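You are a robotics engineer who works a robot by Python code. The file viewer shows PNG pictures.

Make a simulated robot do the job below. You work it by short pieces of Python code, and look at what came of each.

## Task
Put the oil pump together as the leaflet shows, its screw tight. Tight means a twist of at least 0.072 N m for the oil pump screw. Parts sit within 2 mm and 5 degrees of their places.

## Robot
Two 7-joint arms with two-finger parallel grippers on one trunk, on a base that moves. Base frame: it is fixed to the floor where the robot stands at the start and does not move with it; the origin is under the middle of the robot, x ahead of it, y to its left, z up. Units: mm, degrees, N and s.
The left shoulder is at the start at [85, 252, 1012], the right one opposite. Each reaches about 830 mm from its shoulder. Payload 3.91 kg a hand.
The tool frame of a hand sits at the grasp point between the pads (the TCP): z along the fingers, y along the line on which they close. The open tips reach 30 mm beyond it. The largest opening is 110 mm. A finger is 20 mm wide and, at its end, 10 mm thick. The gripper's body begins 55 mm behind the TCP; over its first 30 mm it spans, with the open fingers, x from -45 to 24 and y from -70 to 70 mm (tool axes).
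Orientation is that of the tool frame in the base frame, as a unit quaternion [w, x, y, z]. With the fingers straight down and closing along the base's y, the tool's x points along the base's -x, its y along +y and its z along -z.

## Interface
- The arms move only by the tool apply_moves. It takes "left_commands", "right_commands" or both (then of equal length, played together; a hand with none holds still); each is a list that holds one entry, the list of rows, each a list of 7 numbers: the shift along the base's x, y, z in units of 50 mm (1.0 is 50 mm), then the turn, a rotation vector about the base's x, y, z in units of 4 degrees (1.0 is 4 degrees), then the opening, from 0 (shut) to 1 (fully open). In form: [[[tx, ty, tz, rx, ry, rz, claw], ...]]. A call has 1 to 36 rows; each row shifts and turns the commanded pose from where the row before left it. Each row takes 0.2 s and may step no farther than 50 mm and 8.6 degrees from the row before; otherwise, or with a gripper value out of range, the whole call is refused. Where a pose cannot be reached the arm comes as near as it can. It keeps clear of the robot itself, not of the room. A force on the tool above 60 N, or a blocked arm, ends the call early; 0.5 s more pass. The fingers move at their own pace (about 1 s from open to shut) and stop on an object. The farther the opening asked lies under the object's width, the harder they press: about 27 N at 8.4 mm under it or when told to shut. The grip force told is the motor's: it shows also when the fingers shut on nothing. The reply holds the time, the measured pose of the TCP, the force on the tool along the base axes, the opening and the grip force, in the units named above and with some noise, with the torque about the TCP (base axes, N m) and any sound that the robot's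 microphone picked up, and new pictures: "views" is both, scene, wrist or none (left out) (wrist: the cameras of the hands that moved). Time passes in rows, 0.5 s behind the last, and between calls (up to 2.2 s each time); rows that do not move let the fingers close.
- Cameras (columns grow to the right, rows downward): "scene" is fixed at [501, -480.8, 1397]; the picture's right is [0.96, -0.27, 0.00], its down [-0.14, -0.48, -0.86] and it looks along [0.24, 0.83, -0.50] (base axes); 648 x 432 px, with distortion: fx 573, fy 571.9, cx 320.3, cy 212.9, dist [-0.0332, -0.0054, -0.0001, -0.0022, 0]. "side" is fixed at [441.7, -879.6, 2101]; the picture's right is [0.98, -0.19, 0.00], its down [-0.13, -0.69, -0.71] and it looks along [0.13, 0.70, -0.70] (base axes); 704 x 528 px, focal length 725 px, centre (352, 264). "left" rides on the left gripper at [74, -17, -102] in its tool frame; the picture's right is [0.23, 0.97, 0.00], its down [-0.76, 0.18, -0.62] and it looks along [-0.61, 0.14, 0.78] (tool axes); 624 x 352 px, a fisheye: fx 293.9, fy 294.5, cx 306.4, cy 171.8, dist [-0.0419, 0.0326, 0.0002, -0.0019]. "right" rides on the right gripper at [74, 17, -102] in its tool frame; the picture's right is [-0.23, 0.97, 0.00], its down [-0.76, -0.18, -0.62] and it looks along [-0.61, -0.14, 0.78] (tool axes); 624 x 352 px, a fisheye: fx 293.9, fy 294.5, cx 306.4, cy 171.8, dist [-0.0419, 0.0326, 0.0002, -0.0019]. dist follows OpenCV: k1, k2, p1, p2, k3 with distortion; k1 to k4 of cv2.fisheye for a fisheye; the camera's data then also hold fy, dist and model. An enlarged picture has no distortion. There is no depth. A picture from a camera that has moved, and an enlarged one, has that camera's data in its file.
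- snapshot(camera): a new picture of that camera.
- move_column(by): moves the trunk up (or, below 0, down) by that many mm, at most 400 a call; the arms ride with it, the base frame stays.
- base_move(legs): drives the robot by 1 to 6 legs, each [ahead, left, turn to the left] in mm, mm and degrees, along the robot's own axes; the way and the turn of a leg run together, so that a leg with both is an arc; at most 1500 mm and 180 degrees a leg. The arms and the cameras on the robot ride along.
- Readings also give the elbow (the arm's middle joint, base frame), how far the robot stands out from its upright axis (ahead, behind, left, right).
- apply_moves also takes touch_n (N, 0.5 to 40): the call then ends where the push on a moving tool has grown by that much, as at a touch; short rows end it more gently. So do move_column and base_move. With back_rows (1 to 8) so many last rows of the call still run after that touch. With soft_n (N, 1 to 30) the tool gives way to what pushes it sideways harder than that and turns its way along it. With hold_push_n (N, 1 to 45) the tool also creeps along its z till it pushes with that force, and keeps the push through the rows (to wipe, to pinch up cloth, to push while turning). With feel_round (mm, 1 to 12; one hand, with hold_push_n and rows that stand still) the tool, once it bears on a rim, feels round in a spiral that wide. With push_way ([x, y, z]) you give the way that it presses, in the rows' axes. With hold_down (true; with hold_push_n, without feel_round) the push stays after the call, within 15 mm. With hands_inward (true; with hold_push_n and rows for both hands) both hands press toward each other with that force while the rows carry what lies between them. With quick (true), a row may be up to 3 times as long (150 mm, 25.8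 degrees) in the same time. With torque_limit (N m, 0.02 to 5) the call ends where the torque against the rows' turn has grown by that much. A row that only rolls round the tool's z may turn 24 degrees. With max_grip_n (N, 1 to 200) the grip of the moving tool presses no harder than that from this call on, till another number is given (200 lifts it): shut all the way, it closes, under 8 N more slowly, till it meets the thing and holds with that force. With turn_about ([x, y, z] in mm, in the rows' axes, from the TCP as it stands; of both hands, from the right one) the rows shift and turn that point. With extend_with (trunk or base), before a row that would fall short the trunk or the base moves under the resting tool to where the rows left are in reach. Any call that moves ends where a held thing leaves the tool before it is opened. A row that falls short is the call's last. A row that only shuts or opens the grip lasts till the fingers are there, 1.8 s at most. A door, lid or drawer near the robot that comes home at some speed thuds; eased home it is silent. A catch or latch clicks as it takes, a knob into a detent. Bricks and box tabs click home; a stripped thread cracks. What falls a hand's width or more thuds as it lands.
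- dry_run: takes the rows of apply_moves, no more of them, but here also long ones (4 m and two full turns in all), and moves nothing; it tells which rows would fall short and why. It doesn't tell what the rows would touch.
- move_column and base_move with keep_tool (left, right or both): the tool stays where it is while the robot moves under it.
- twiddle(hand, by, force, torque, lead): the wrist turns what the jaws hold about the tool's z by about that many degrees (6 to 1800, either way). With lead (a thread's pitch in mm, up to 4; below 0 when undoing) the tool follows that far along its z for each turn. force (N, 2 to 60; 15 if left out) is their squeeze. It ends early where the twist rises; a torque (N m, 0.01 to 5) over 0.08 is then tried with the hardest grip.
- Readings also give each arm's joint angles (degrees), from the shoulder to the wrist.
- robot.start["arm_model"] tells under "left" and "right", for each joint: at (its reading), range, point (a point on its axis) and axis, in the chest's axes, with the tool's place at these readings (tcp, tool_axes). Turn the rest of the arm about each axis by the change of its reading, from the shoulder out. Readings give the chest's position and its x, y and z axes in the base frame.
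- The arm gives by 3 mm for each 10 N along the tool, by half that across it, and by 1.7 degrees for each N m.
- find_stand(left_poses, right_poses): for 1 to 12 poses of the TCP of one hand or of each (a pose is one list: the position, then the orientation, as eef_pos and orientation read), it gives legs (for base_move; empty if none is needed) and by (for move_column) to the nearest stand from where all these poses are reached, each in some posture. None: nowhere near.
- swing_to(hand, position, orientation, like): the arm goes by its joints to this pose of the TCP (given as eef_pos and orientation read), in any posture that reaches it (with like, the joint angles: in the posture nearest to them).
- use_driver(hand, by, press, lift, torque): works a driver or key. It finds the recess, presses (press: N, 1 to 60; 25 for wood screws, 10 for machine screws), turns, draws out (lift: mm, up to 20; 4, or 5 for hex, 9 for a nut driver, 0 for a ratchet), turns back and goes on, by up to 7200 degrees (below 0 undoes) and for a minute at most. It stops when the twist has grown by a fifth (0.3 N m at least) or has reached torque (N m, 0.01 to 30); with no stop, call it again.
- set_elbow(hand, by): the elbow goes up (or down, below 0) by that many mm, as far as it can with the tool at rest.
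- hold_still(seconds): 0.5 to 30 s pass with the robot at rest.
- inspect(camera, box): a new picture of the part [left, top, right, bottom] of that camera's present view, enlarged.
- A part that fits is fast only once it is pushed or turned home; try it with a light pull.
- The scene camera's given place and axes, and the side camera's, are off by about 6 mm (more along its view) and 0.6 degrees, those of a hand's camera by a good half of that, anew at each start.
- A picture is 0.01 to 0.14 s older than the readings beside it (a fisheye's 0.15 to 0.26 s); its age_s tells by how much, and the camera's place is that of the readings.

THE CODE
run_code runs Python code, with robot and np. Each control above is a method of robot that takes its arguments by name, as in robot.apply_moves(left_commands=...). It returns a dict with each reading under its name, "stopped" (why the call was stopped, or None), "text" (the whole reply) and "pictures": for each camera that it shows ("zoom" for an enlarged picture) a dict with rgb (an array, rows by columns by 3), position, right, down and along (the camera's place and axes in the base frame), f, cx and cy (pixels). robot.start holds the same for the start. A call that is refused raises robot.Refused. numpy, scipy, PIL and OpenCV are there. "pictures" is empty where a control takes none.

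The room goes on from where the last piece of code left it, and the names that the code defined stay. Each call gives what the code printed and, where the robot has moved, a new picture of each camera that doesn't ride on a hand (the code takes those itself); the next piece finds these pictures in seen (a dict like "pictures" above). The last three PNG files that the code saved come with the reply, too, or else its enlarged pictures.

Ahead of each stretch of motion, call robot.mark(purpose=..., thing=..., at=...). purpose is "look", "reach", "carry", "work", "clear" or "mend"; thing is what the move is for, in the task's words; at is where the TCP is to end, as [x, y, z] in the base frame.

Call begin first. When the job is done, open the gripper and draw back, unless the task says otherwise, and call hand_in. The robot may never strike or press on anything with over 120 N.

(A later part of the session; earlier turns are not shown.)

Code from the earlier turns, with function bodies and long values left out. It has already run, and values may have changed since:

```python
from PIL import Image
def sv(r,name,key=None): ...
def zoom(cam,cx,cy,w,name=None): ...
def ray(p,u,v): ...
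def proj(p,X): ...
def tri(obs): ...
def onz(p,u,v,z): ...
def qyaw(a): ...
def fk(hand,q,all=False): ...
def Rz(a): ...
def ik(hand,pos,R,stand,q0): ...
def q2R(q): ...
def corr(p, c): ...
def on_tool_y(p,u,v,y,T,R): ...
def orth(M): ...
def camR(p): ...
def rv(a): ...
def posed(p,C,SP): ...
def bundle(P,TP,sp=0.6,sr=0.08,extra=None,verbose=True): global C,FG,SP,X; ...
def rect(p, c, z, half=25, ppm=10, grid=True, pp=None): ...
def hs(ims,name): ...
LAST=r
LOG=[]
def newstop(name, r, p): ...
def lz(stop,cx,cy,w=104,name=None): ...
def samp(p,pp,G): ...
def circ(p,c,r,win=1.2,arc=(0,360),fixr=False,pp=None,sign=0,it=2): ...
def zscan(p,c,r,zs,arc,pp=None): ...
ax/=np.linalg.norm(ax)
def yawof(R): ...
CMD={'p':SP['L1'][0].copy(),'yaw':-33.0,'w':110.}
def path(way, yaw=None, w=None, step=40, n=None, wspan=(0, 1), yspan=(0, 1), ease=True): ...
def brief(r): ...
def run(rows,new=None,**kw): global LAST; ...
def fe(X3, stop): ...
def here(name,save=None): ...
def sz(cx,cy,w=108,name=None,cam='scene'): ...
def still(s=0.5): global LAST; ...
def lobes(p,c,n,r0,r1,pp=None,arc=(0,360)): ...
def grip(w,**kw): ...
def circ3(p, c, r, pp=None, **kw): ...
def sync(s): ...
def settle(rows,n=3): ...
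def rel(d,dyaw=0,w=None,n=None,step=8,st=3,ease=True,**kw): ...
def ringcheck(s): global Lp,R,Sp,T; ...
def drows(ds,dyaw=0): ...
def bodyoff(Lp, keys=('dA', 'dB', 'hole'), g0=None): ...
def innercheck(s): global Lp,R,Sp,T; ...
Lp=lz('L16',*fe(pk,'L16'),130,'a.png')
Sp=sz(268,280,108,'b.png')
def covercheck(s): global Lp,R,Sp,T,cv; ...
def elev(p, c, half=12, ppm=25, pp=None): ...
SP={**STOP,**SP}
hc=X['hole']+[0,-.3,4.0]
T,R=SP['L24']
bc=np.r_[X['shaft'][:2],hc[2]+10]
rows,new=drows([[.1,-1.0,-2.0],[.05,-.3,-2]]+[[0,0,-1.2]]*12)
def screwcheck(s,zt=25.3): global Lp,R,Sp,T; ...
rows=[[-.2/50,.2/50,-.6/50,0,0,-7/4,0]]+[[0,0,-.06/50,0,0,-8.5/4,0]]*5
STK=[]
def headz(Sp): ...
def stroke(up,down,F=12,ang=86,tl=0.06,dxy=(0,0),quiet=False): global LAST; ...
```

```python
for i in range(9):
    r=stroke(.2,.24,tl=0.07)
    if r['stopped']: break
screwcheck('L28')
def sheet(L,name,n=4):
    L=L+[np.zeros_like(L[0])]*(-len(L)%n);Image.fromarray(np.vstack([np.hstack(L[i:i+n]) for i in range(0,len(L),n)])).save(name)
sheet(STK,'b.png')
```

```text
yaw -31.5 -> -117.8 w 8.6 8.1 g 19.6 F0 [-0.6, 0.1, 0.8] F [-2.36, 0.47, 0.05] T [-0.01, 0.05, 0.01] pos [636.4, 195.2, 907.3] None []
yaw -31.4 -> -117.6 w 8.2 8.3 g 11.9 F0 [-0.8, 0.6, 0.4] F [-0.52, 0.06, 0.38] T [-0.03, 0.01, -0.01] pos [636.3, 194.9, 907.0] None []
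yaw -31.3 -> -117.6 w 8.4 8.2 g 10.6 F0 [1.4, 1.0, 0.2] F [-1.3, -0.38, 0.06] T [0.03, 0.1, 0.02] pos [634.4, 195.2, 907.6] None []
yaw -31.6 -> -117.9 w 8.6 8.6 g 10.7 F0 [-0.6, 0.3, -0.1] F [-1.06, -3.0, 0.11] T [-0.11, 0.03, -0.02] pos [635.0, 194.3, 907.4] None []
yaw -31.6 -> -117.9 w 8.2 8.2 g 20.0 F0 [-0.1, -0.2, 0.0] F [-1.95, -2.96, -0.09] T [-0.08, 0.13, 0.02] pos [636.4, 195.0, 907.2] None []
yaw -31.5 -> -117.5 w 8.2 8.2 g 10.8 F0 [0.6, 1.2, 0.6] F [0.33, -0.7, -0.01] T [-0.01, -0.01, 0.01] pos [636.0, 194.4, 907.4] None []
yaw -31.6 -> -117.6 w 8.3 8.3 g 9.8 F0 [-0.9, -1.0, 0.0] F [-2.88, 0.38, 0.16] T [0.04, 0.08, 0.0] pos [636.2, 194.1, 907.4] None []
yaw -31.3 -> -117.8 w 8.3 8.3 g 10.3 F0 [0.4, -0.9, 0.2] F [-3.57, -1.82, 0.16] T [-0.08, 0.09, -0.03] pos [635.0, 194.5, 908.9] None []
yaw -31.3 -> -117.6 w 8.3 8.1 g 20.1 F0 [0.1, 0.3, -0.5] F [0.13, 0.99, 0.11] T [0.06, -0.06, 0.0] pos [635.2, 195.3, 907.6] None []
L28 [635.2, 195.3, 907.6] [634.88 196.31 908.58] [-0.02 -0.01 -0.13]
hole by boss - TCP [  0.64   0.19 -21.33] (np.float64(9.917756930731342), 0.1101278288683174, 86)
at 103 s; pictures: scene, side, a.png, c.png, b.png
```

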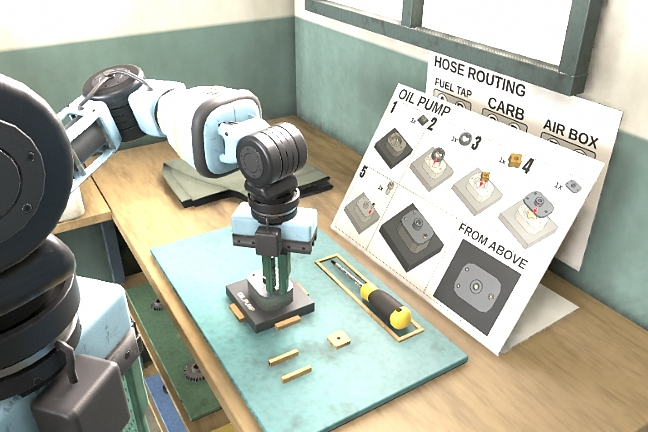

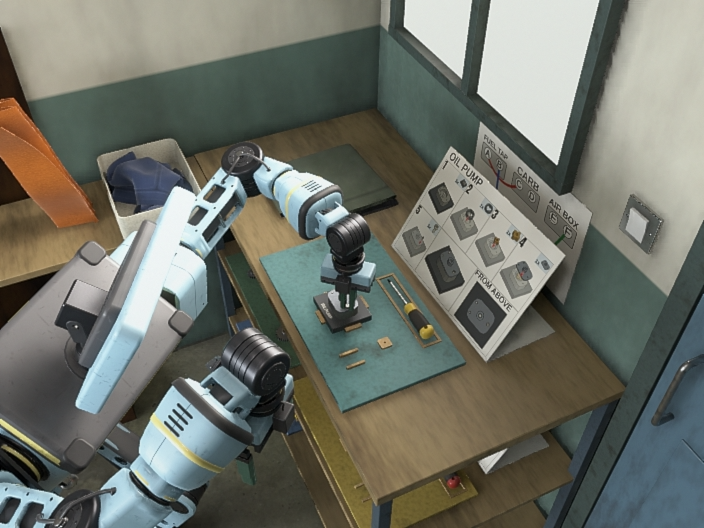

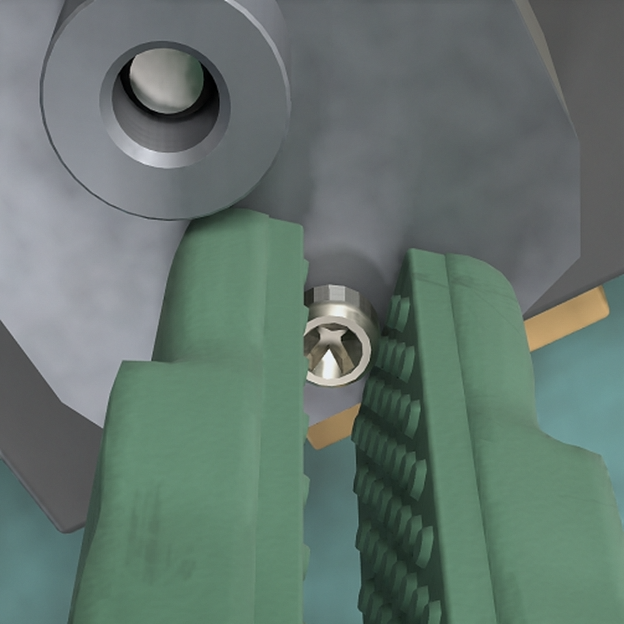

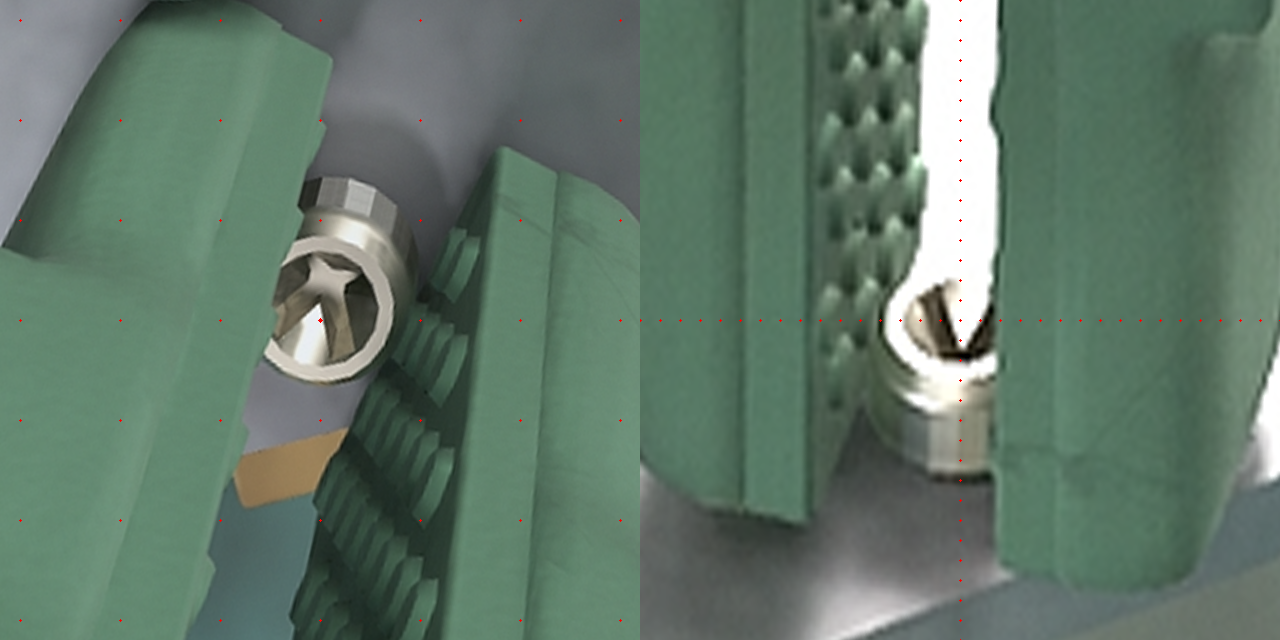

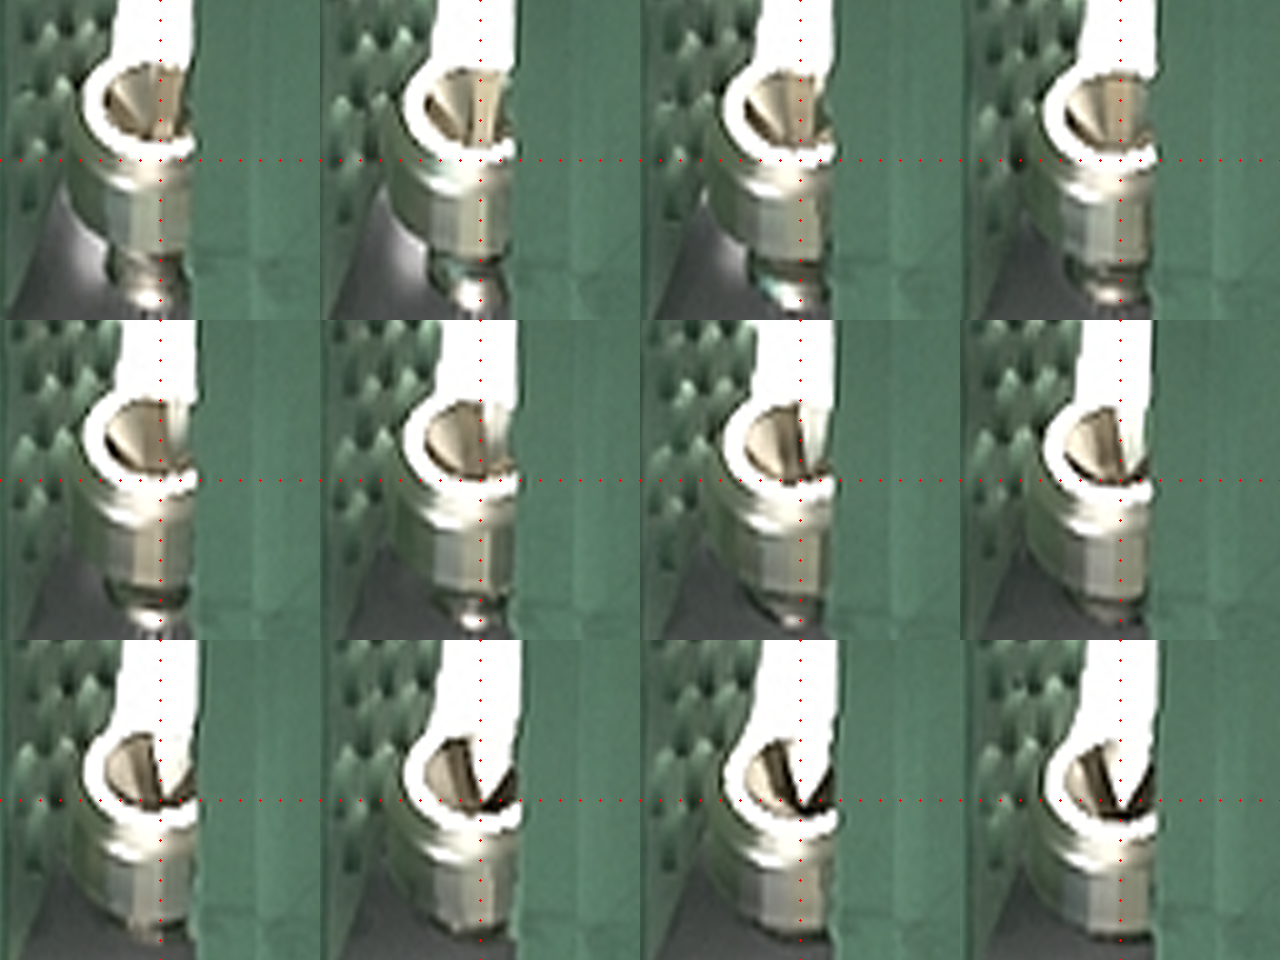

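```python
STK=STK[-1:]
def headz(Sp): return elev(Sp,hc+[0,0,2],8,20)
STK=[headz(Sp)]
for i in range(6):
    r=stroke(.15,.23,tl=0.06)
    if r['stopped']: break
screwcheck('L29');sheet(STK,'b.png')
```

```text
yaw -31.3 -> -117.7 w 8.2 8.3 g 11.3 F0 [-0.8, 0.7, 0.2] F [-3.47, 0.54, -0.05] T [0.0, 0.07, 0.01] pos [635.7, 194.5, 907.8] None []
yaw -31.4 -> -117.5 w 7.6 7.7 g 19.9 F0 [0.1, 0.0, 0.3] F [-2.04, 1.39, 2.85] T [0.03, 0.03, -0.02] pos [635.5, 194.9, 908.0] None []
yaw -31.3 -> -117.6 w 8.1 8.0 g 14.0 F0 [0.5, 1.4, 0.9] F [-1.88, 0.47, 0.17] T [0.02, 0.02, -0.01] pos [635.8, 196.2, 906.8] None []
yaw -31.3 -> -117.7 w 8.1 8.3 g 11.8 F0 [-0.3, -0.1, 0.3] F [-4.58, -2.67, -2.68] T [-0.09, 0.11, 0.03] pos [636.3, 194.5, 907.9] None []
yaw -31.4 -> -117.6 w 7.6 7.7 g 20.9 F0 [0.8, 0.6, 1.9] F [0.23, 0.15, 2.75] T [0.01, 0.05, 0.0] pos [635.6, 194.5, 908.4] None []
yaw -31.4 -> -117.9 w 8.2 8.2 g 15.3 F0 [-0.4, 0.7, 0.6] F [-2.54, -2.51, 0.81] T [-0.09, 0.08, -0.01] pos [635.1, 194.2, 907.8] None []
L29 [635.1, 194.2, 907.8] [634.65 195.41 908.16] [-0.1  -0.05 -0.07]
hole by boss - TCP [  1.24   0.59 -21.22] (np.float64(9.800600908118493), 0.07539660192453113, 88)
at 128 s; pictures: scene, side, a.png, c.png, b.png
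```

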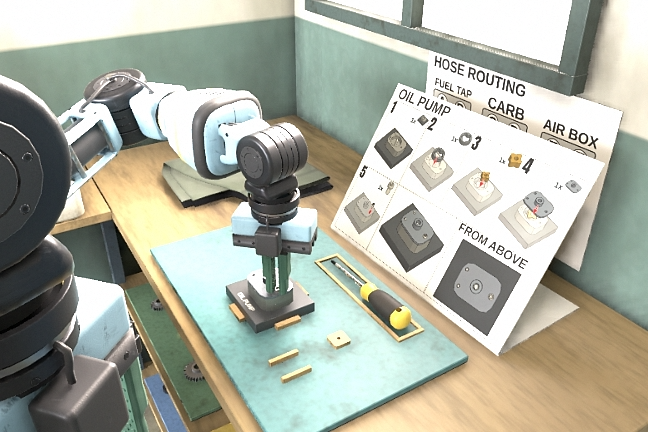

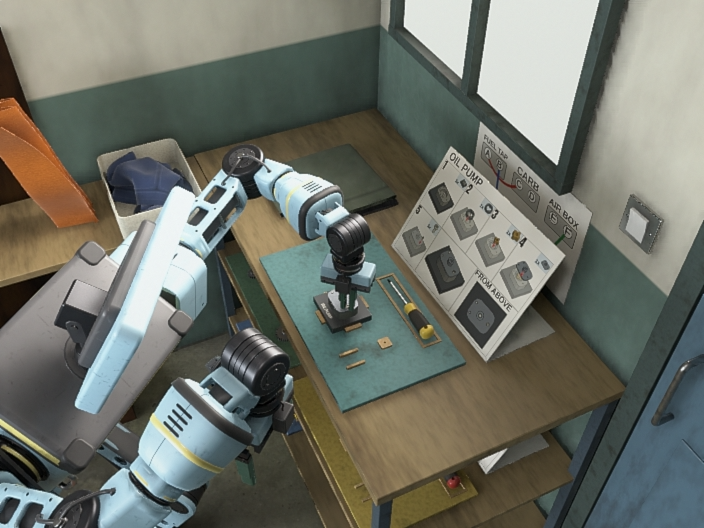

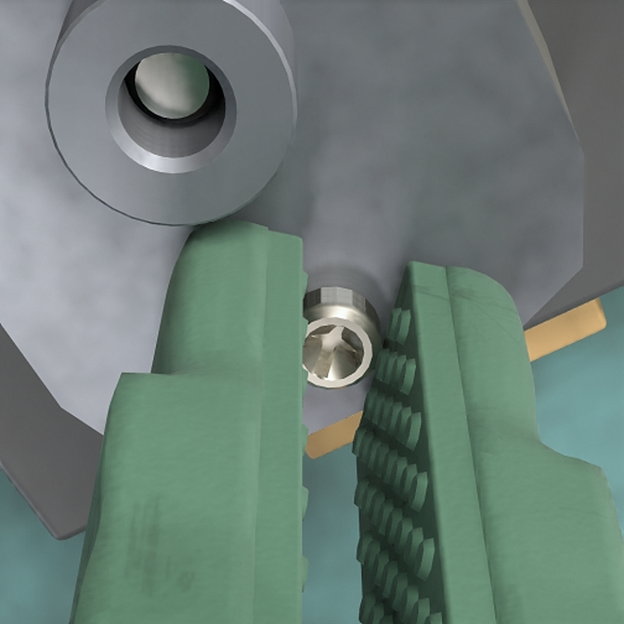

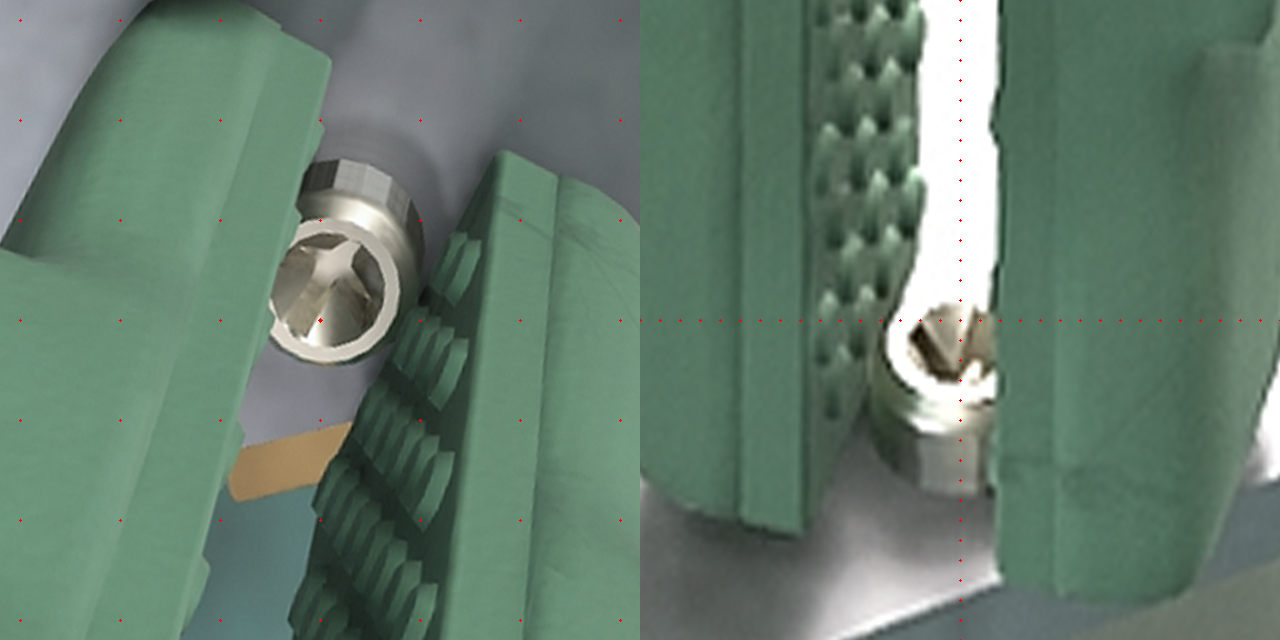

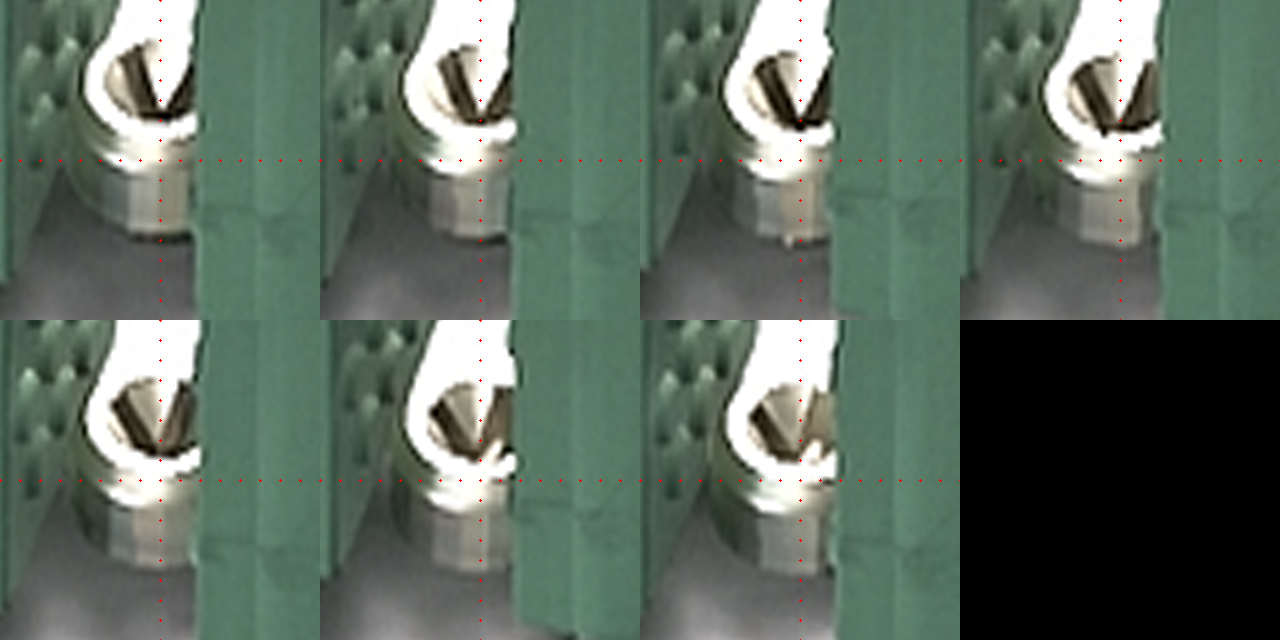

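```python
def stroke2(up,down,F=12,tl=0.05,dxy=(0,0),n=10):
    global LAST
    o=14/110;a=(86-8)/4/4
    rows=[[0,0,0,0,0,0,o],[dxy[0]/50,dxy[1]/50,up/50,0,0,2,o]]+[[0,0,0,0,0,a,o]]*4+[[0,0,0,0,0,0,o],[0,0,0,0,0,0,0]]
    r=robot.apply_moves(left_commands=[rows],max_grip_n=7);LAST=r
    if r['stopped']: brief(r);return r
    y0=yawof(q2R(r['left_orientation']));w0=r['left_width'];f0=r['left_wrist_force'];g0=r['left_grasp_force']
    rows=[[0,0,-down/50/n,0,0,-85.9/4/n,0]]*n+[[0,0,0,0,0,0,0]]*2
    r=robot.apply_moves(left_commands=[rows],torque_limit=tl,max_grip_n=F);LAST=r
    print('yaw %.1f -> %.1f'%(y0,yawof(q2R(r['left_orientation']))),'w',w0,r['left_width'],'g',g0,r['left_grasp_force'],'F0',f0,'F',r.get('left_mean force',r['left_wrist_force']),'T',r['left_ft_torque'],'pos',r['left_eef_pos'],r['stopped'],[l for l in r['text'].split('\n') if 'sound' in l or 'hear' in l])
    STK.append(headz(sz(274,285,108)));return r
STK=STK[-1:]
r=stroke2(-.6,.2,dxy=(-.55,.35))
screwcheck('L30');sheet(STK,'b.png')
```

```text
yaw -31.4 -> -117.6 w 8.7 8.0 g 5.6 19.2 F0 [0.2, 0.0, 1.1] F [0.74, 2.67, 0.37] T [0.06, -0.02, 0.0] pos [635.5, 194.5, 906.5] None []
L30 [635.5, 194.5, 906.5] [634.71 196.16 905.51] [-0.12 -0.02 -0.08]
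hole by boss - TCP [  0.52   0.13 -19.24] (np.float64(9.742255420660625), 0.06959867090709615, 87)
at 133 s; pictures: scene, side, a.png, c.png, b.png
```

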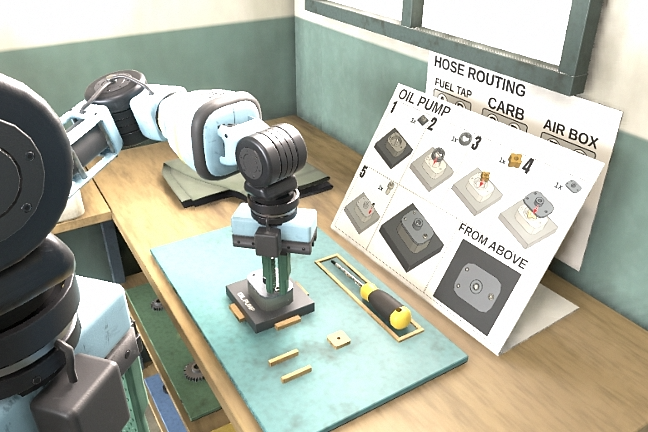

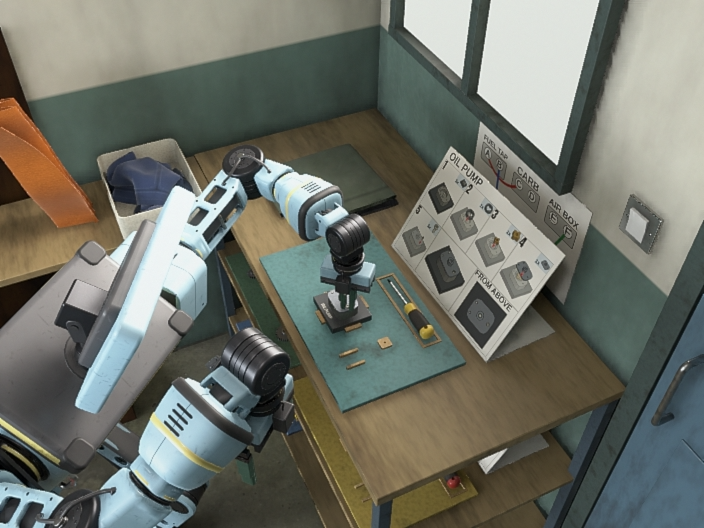

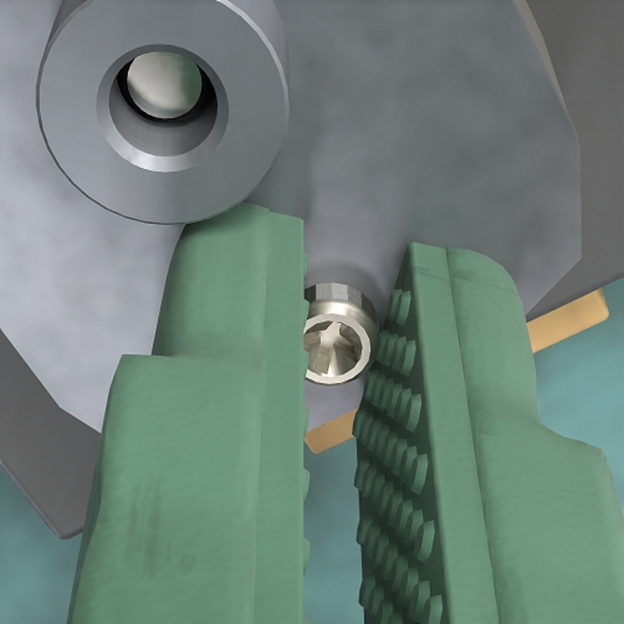

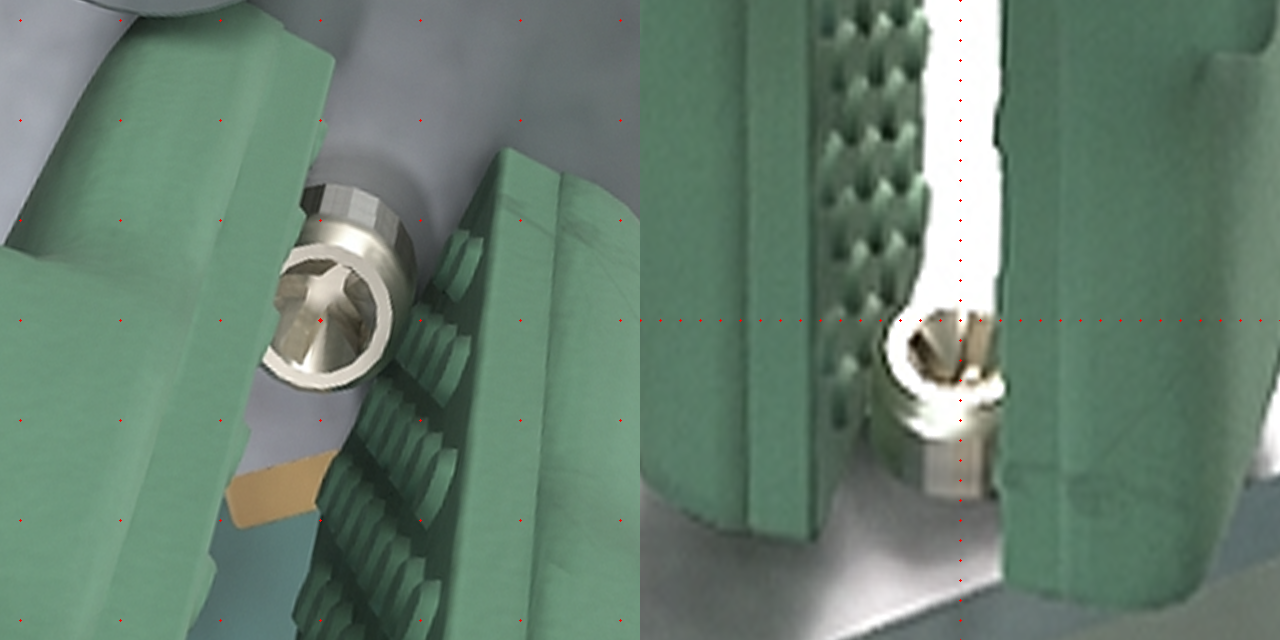

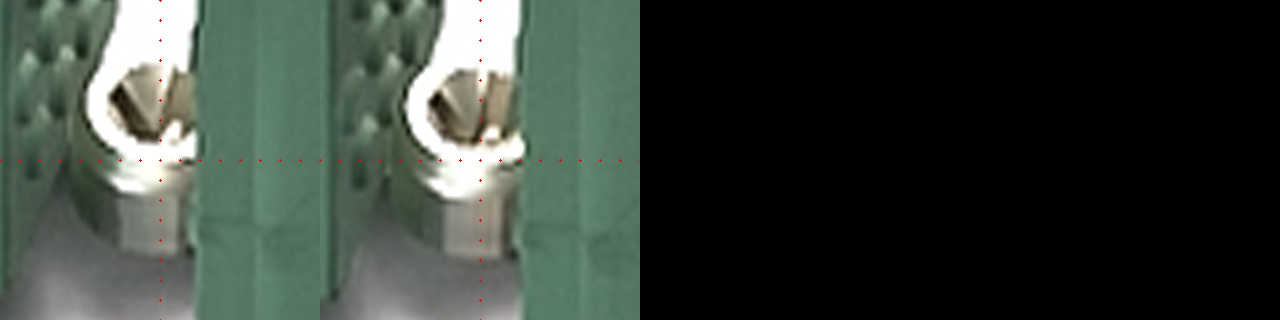

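```python
for i in range(3):
    r=stroke2(.2,.2,dxy=(.15,0) if i==0 else (0,0))
    if r['stopped'] or abs(r['left_ft_torque'][2])>0.045: break
brief(r)
screwcheck('L31');sheet(STK,'b.png')
```

```text
yaw -31.2 -> -117.5 w 8.6 8.5 g 6.4 19.2 F0 [0.3, 0.9, -0.3] F [-0.67, 0.36, 0.33] T [0.0, 0.01, -0.02] pos [635.4, 194.3, 906.5] None []
yaw -31.1 -> -117.3 w 8.5 8.1 g 6.7 19.5 F0 [-0.6, -0.1, -0.2] F [-0.14, 0.12, -0.22] T [0.0, -0.01, -0.06] pos [636.2, 195.2, 907.9] None []
t 143.6 stop None pos [636.2, 195.2, 907.9] cmd [635.7  195.19 908.46] yaw -117.33 tilt [-0.06  0.1 ] F [-0.1, 0.3, 0.1] T [0.0, -0.01, -0.06] w 8.1 g 19.5
   q [25.9, 104.1, 14.1, 112.7, 104.6, -89.0, -58.7] chest [88.2, -6.5, 1025.2] fk [635.83 194.58 907.78] [-272.0, 242.0]
   >> left_mean force: [-0.14, 0.12, -0.22]
   >> right_mean force: [0.17, -0.03, -0.29]
   >> left joints allow a turn about the tool's z of: [110.0, -250.0]
L31 [636.2, 195.2, 907.9] [634.09 194.53 906.78] [-0.03 -0.05 -0.17]
hole by boss - TCP [  0.37   0.06 -20.58] (np.float64(9.893905855522188), 0.12853329045010753, 88)
at 144 s; pictures: scene, side, a.png, c.png, b.png
```

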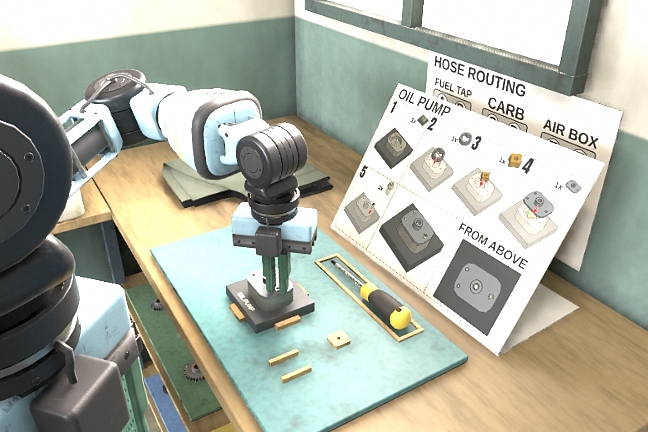

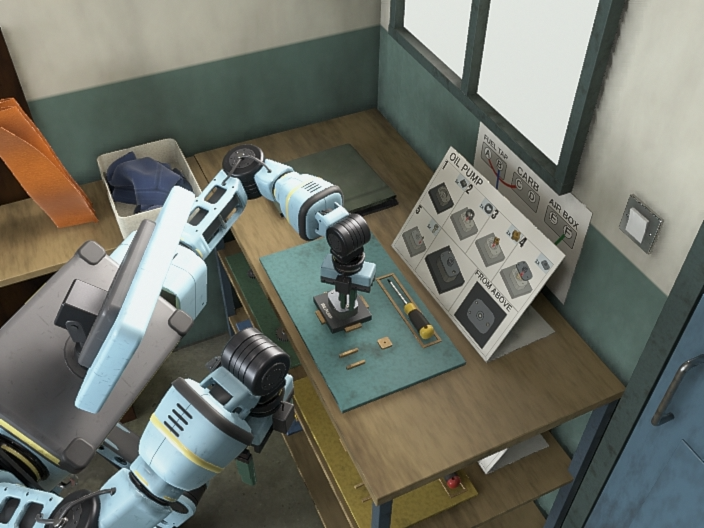

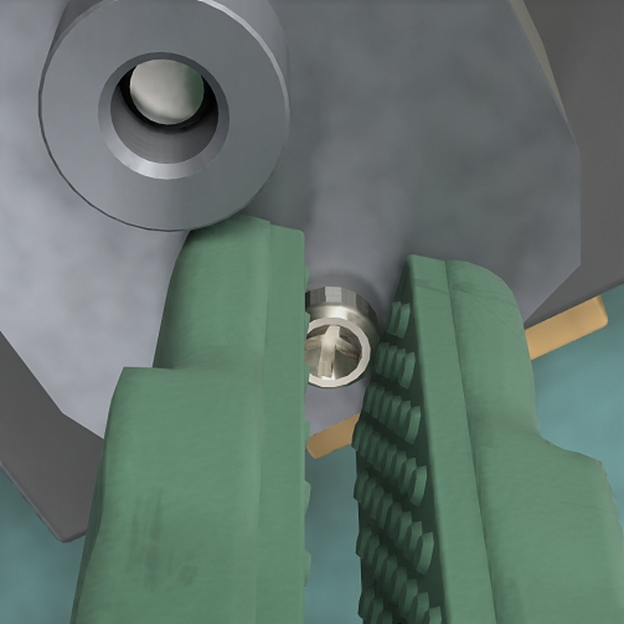

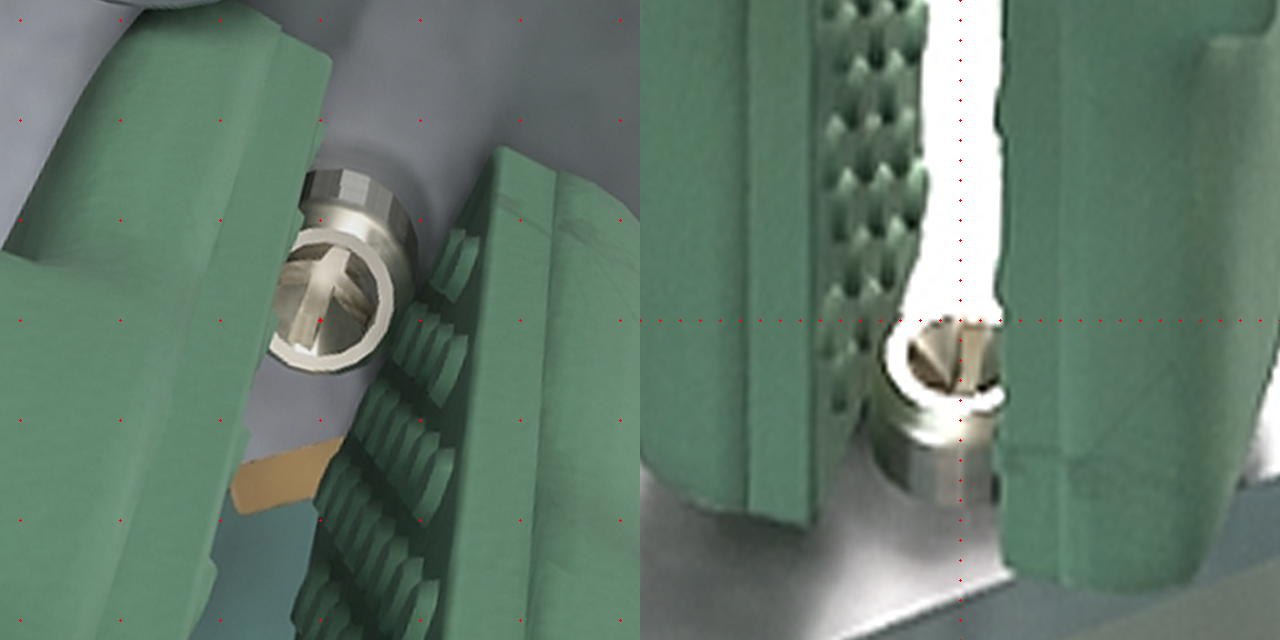

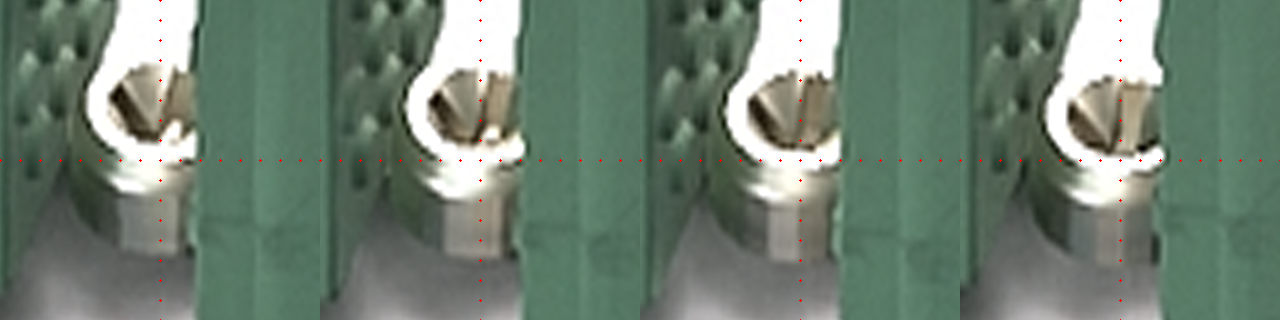

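```python
r=stroke2(-.55,.15,n=12)
brief(r)
screwcheck('L32');sheet(STK[-4:],'b.png')
```

```text
yaw -31.1 -> -85.9 w 8.5 8.1 g 6.8 19.1 F0 [0.2, 0.4, 0.2] F [0.0, 0.1, -0.1] T [-0.01, -0.07, -0.02] pos [635.4, 195.3, 905.3] stopped in row 9 (left hand): the torque grew by the amount asked; the commanded pose is now the measured one []
t 148.9 stop stopped in row 9 (left hand): the torque grew by the amount asked; the commanded pose is now the measured one pos [635.4, 195.3, 905.3] cmd [635.7  195.19 908.46] yaw -85.87 tilt [0.15 0.33] F [0.0, 0.1, -0.1] T [-0.01, -0.07, -0.02] w 8.1 g 19.1
   q [26.7, 105.3, 12.3, 112.9, 105.2, -87.6, -27.5] chest [88.2, -6.5, 1025.2] fk [635.46 193.82 906.74] [-273.0, 241.0]
   >> left joints allow a turn about the tool's z of: [140.0, -220.0]
   >> stopped in row 9 (left hand): the torque grew by the amount asked; the commanded pose is now the measured one
L32 [635.4, 195.3, 905.3] [635.03 194.25 907.96] [ 0.07 -0.17 -0.04]
hole by boss - TCP [ -0.05   0.38 -19.86] (np.float64(9.662690308031129), 0.01957572933633145, 77)
at 149 s; pictures: scene, side, a.png, c.png, b.png
```

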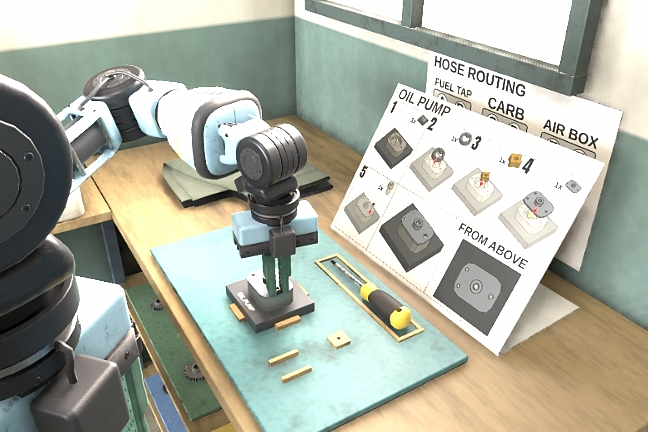

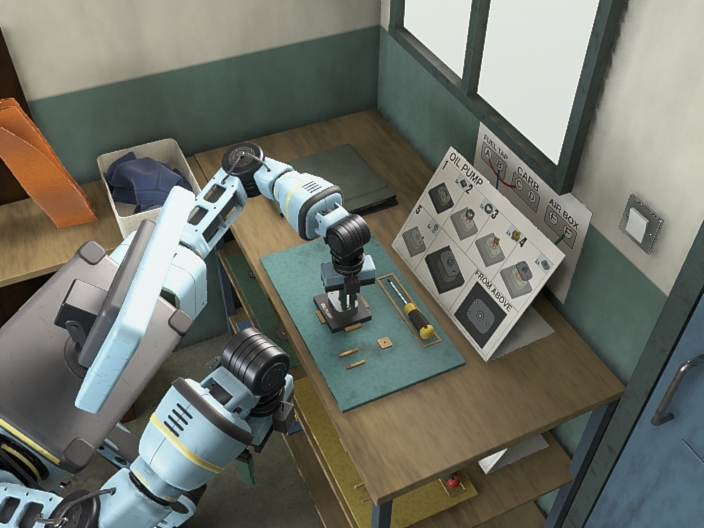

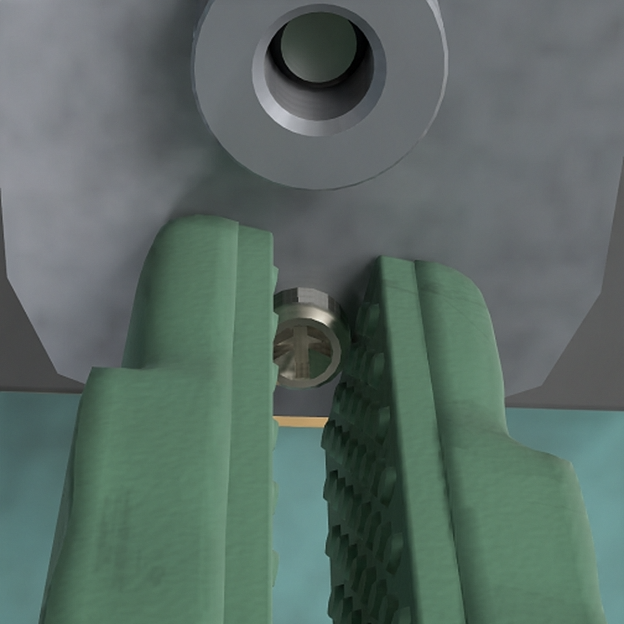

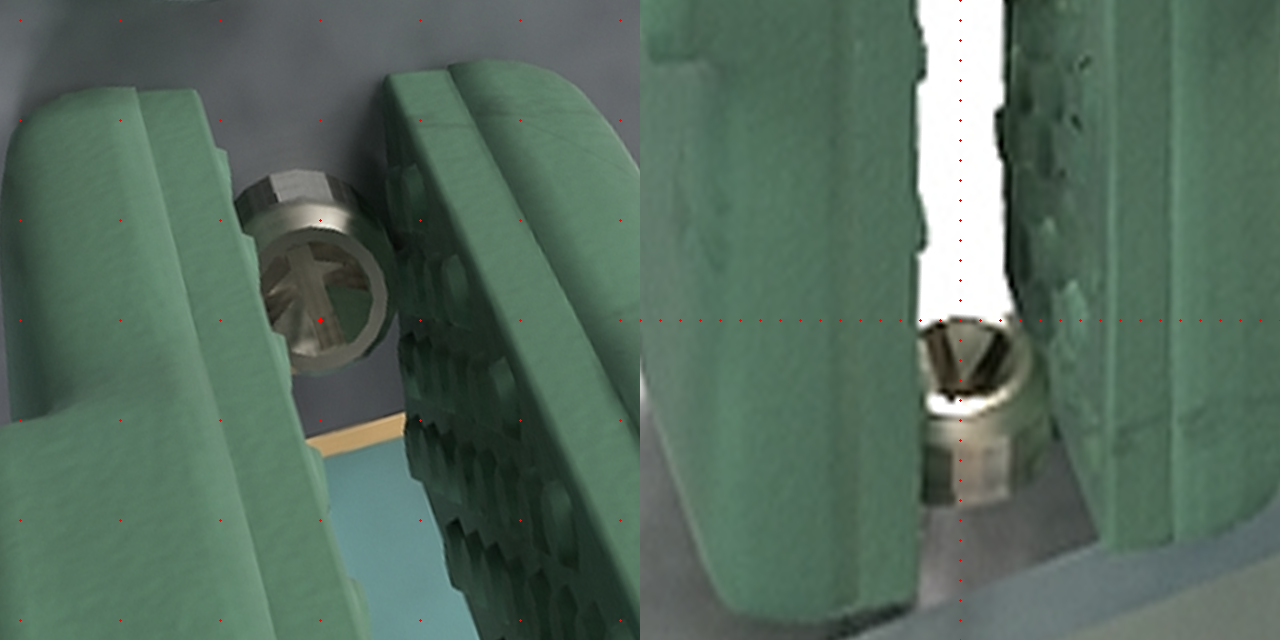

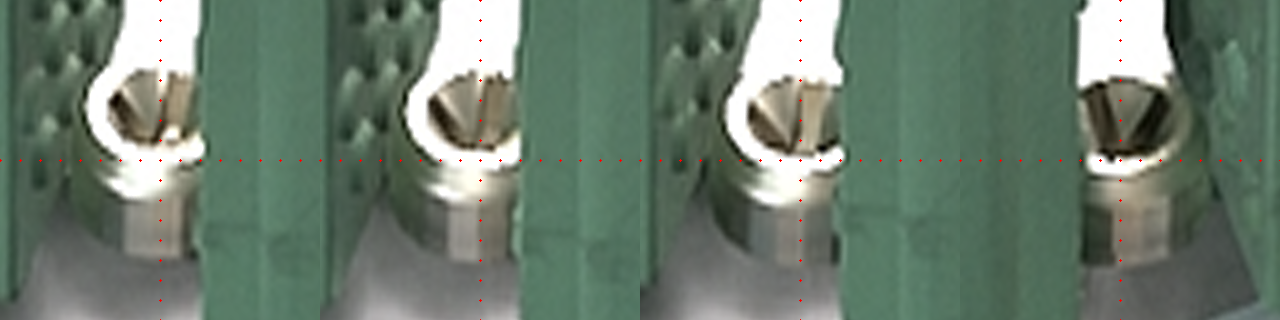

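```python
REC=[rect(Lp,T,T[2]-25.8,7,30)]
rows=[[0,0,0,0,0,-1.0/4,0]]*30
r=run(rows,torque_limit=0.10)
screwcheck('L33');REC.append(rect(Lp,T,T[2]-25.8,7,30));hs(REC,'b.png')
```

```text
t 157.5 stop None pos [635.2, 195.3, 905.3] cmd [635.7  195.19 908.46] yaw -115.58 tilt [0.26 0.03] F [-0.5, 0.6, 0.2] T [0.03, 0.04, 0.05] w 8.0 g 18.9
   q [25.7, 103.8, 14.3, 113.0, 104.2, -89.0, -56.6] chest [88.2, -6.5, 1025.2] fk [635.25 194.07 906.2 ] [-273.0, 241.0]
   >> left joints allow a turn about the tool's z of: [110.0, -250.0]
L33 [635.2, 195.3, 905.3] [635.37 195.58 906.38] [-0.18 -0.05 -0.26]
hole by boss - TCP [  0.81   1.15 -19.08] (np.float64(9.720867897886958), 0.0711806782387363, 79)
at 157 s; pictures: scene, side, a.png, c.png, b.png
```

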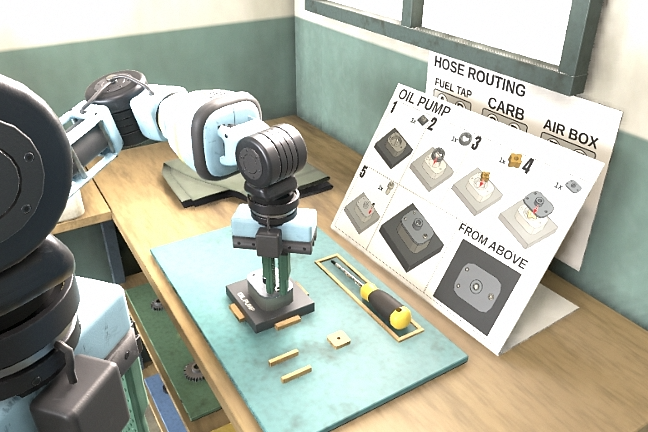

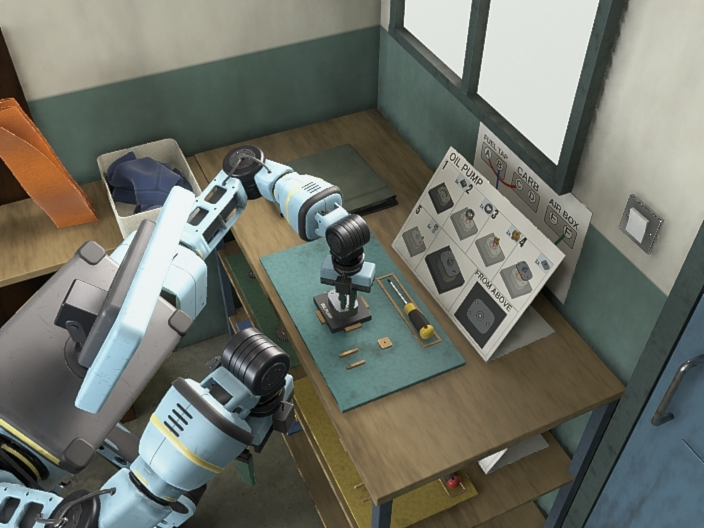

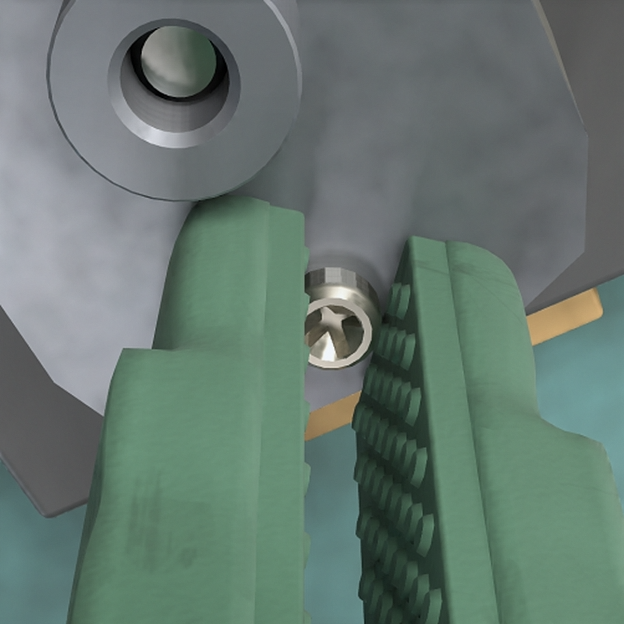

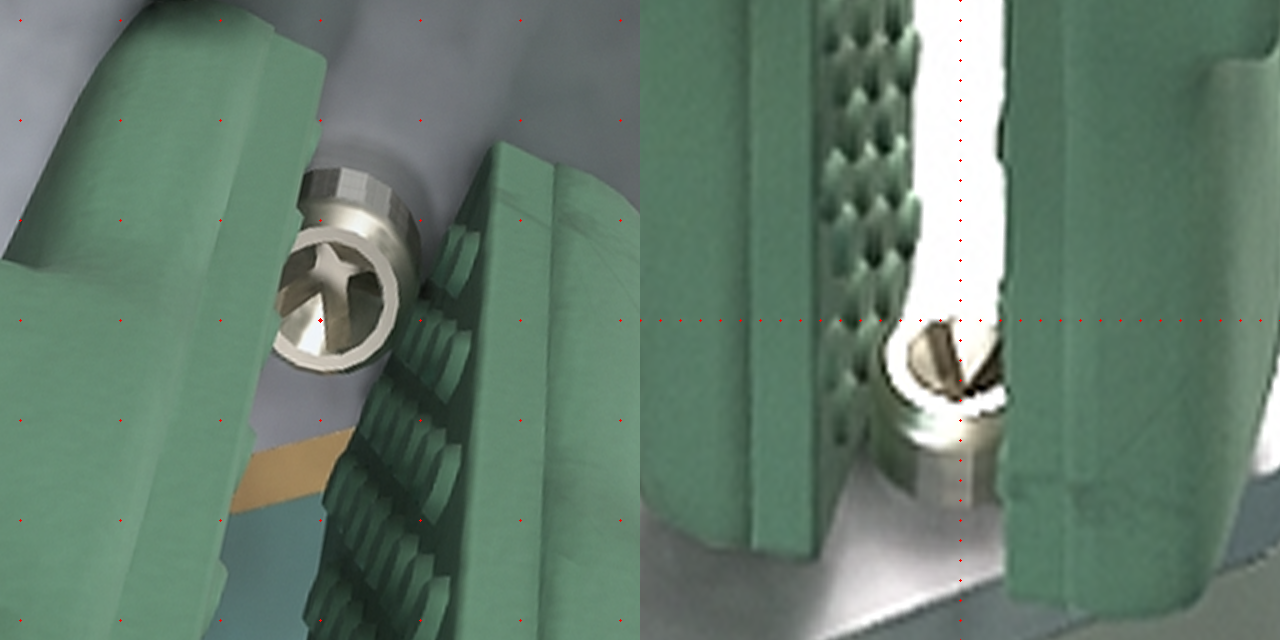

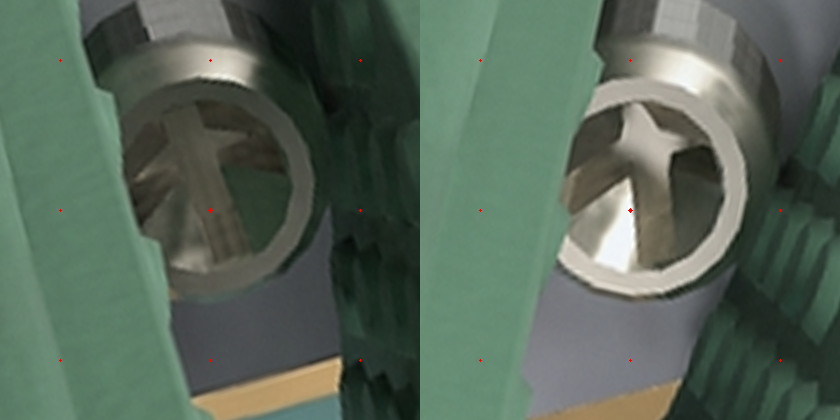

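```python
def tq(n=4):
    global LAST
    v=[]
    for i in range(n):
        LAST=robot.hold_still(seconds=0.5);v.append(LAST['left_ft_torque'])
    v=np.array(v);print('Tz',v[:,2],'mean',v.mean(0).round(3).tolist(),'F',LAST['left_mean force'],'g',LAST['left_grasp_force'],'w',LAST['left_width']);return v[:,2].mean()
print(np.mean([r['left_ft_torque'][2] for _,r in LOG[:-1]]),np.std([r['left_ft_torque'][2] for _,r in LOG[:-1]]))
tq(4);print(LAST['text'])
```

```text
0.0003571428571428574 0.02129422169394835
Tz [0.03 0.01 0.03 0.04] mean [-0.012, -0.0, 0.028] F [0.16, 0.33, -0.26] g 19.6 w 8.0
time_s: 159.5
left_eef_pos: [635.2, 195.3, 905.3]
left_orientation: [0.001, 0.846, 0.533, 0.002]
left_wrist_force: [0.7, 0.1, 0.5]
left_mean force: [0.16, 0.33, -0.26]
left_ft_torque: [-0.01, 0.0, 0.04]
left_width: 8.0
left_grasp_force: 19.6
left_joint angles: [25.7, 103.8, 14.3, 113.0, 104.2, -89.0, -56.7]
left_elbow: [451.2, 442.4, 1090.2]
right_eef_pos: [425.1, -272.6, 1131.4]
right_orientation: [0.001, 0.285, 0.959, -0.001]
right_wrist_force: [-0.6, -0.1, 0.3]
right_mean force: [0.18, 0.07, -0.16]
right_ft_torque: [-0.02, 0.01, -0.01]
right_width: 109.9
right_grasp_force: 0.0
right_joint angles: [154.0, 10.4, -77.0, 70.8, -66.8, 115.0, -111.1]
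right_elbow: [188.6, -406.2, 1179.1]
trunk travel left (down, up): [-273.0, 241.0]
robot x, y, heading: [29.4, 30.9, -33.0]
stands out: [545.0, 319.0, 646.0, 357.0]
chest position: [88.2, -6.5, 1025.2]
chest axes: [[0.6861, -0.4475, -0.5736], [0.5463, 0.8376, 0.0], [0.4804, -0.3134, 0.8191]]
at 160 s; pictures: scene, side
```

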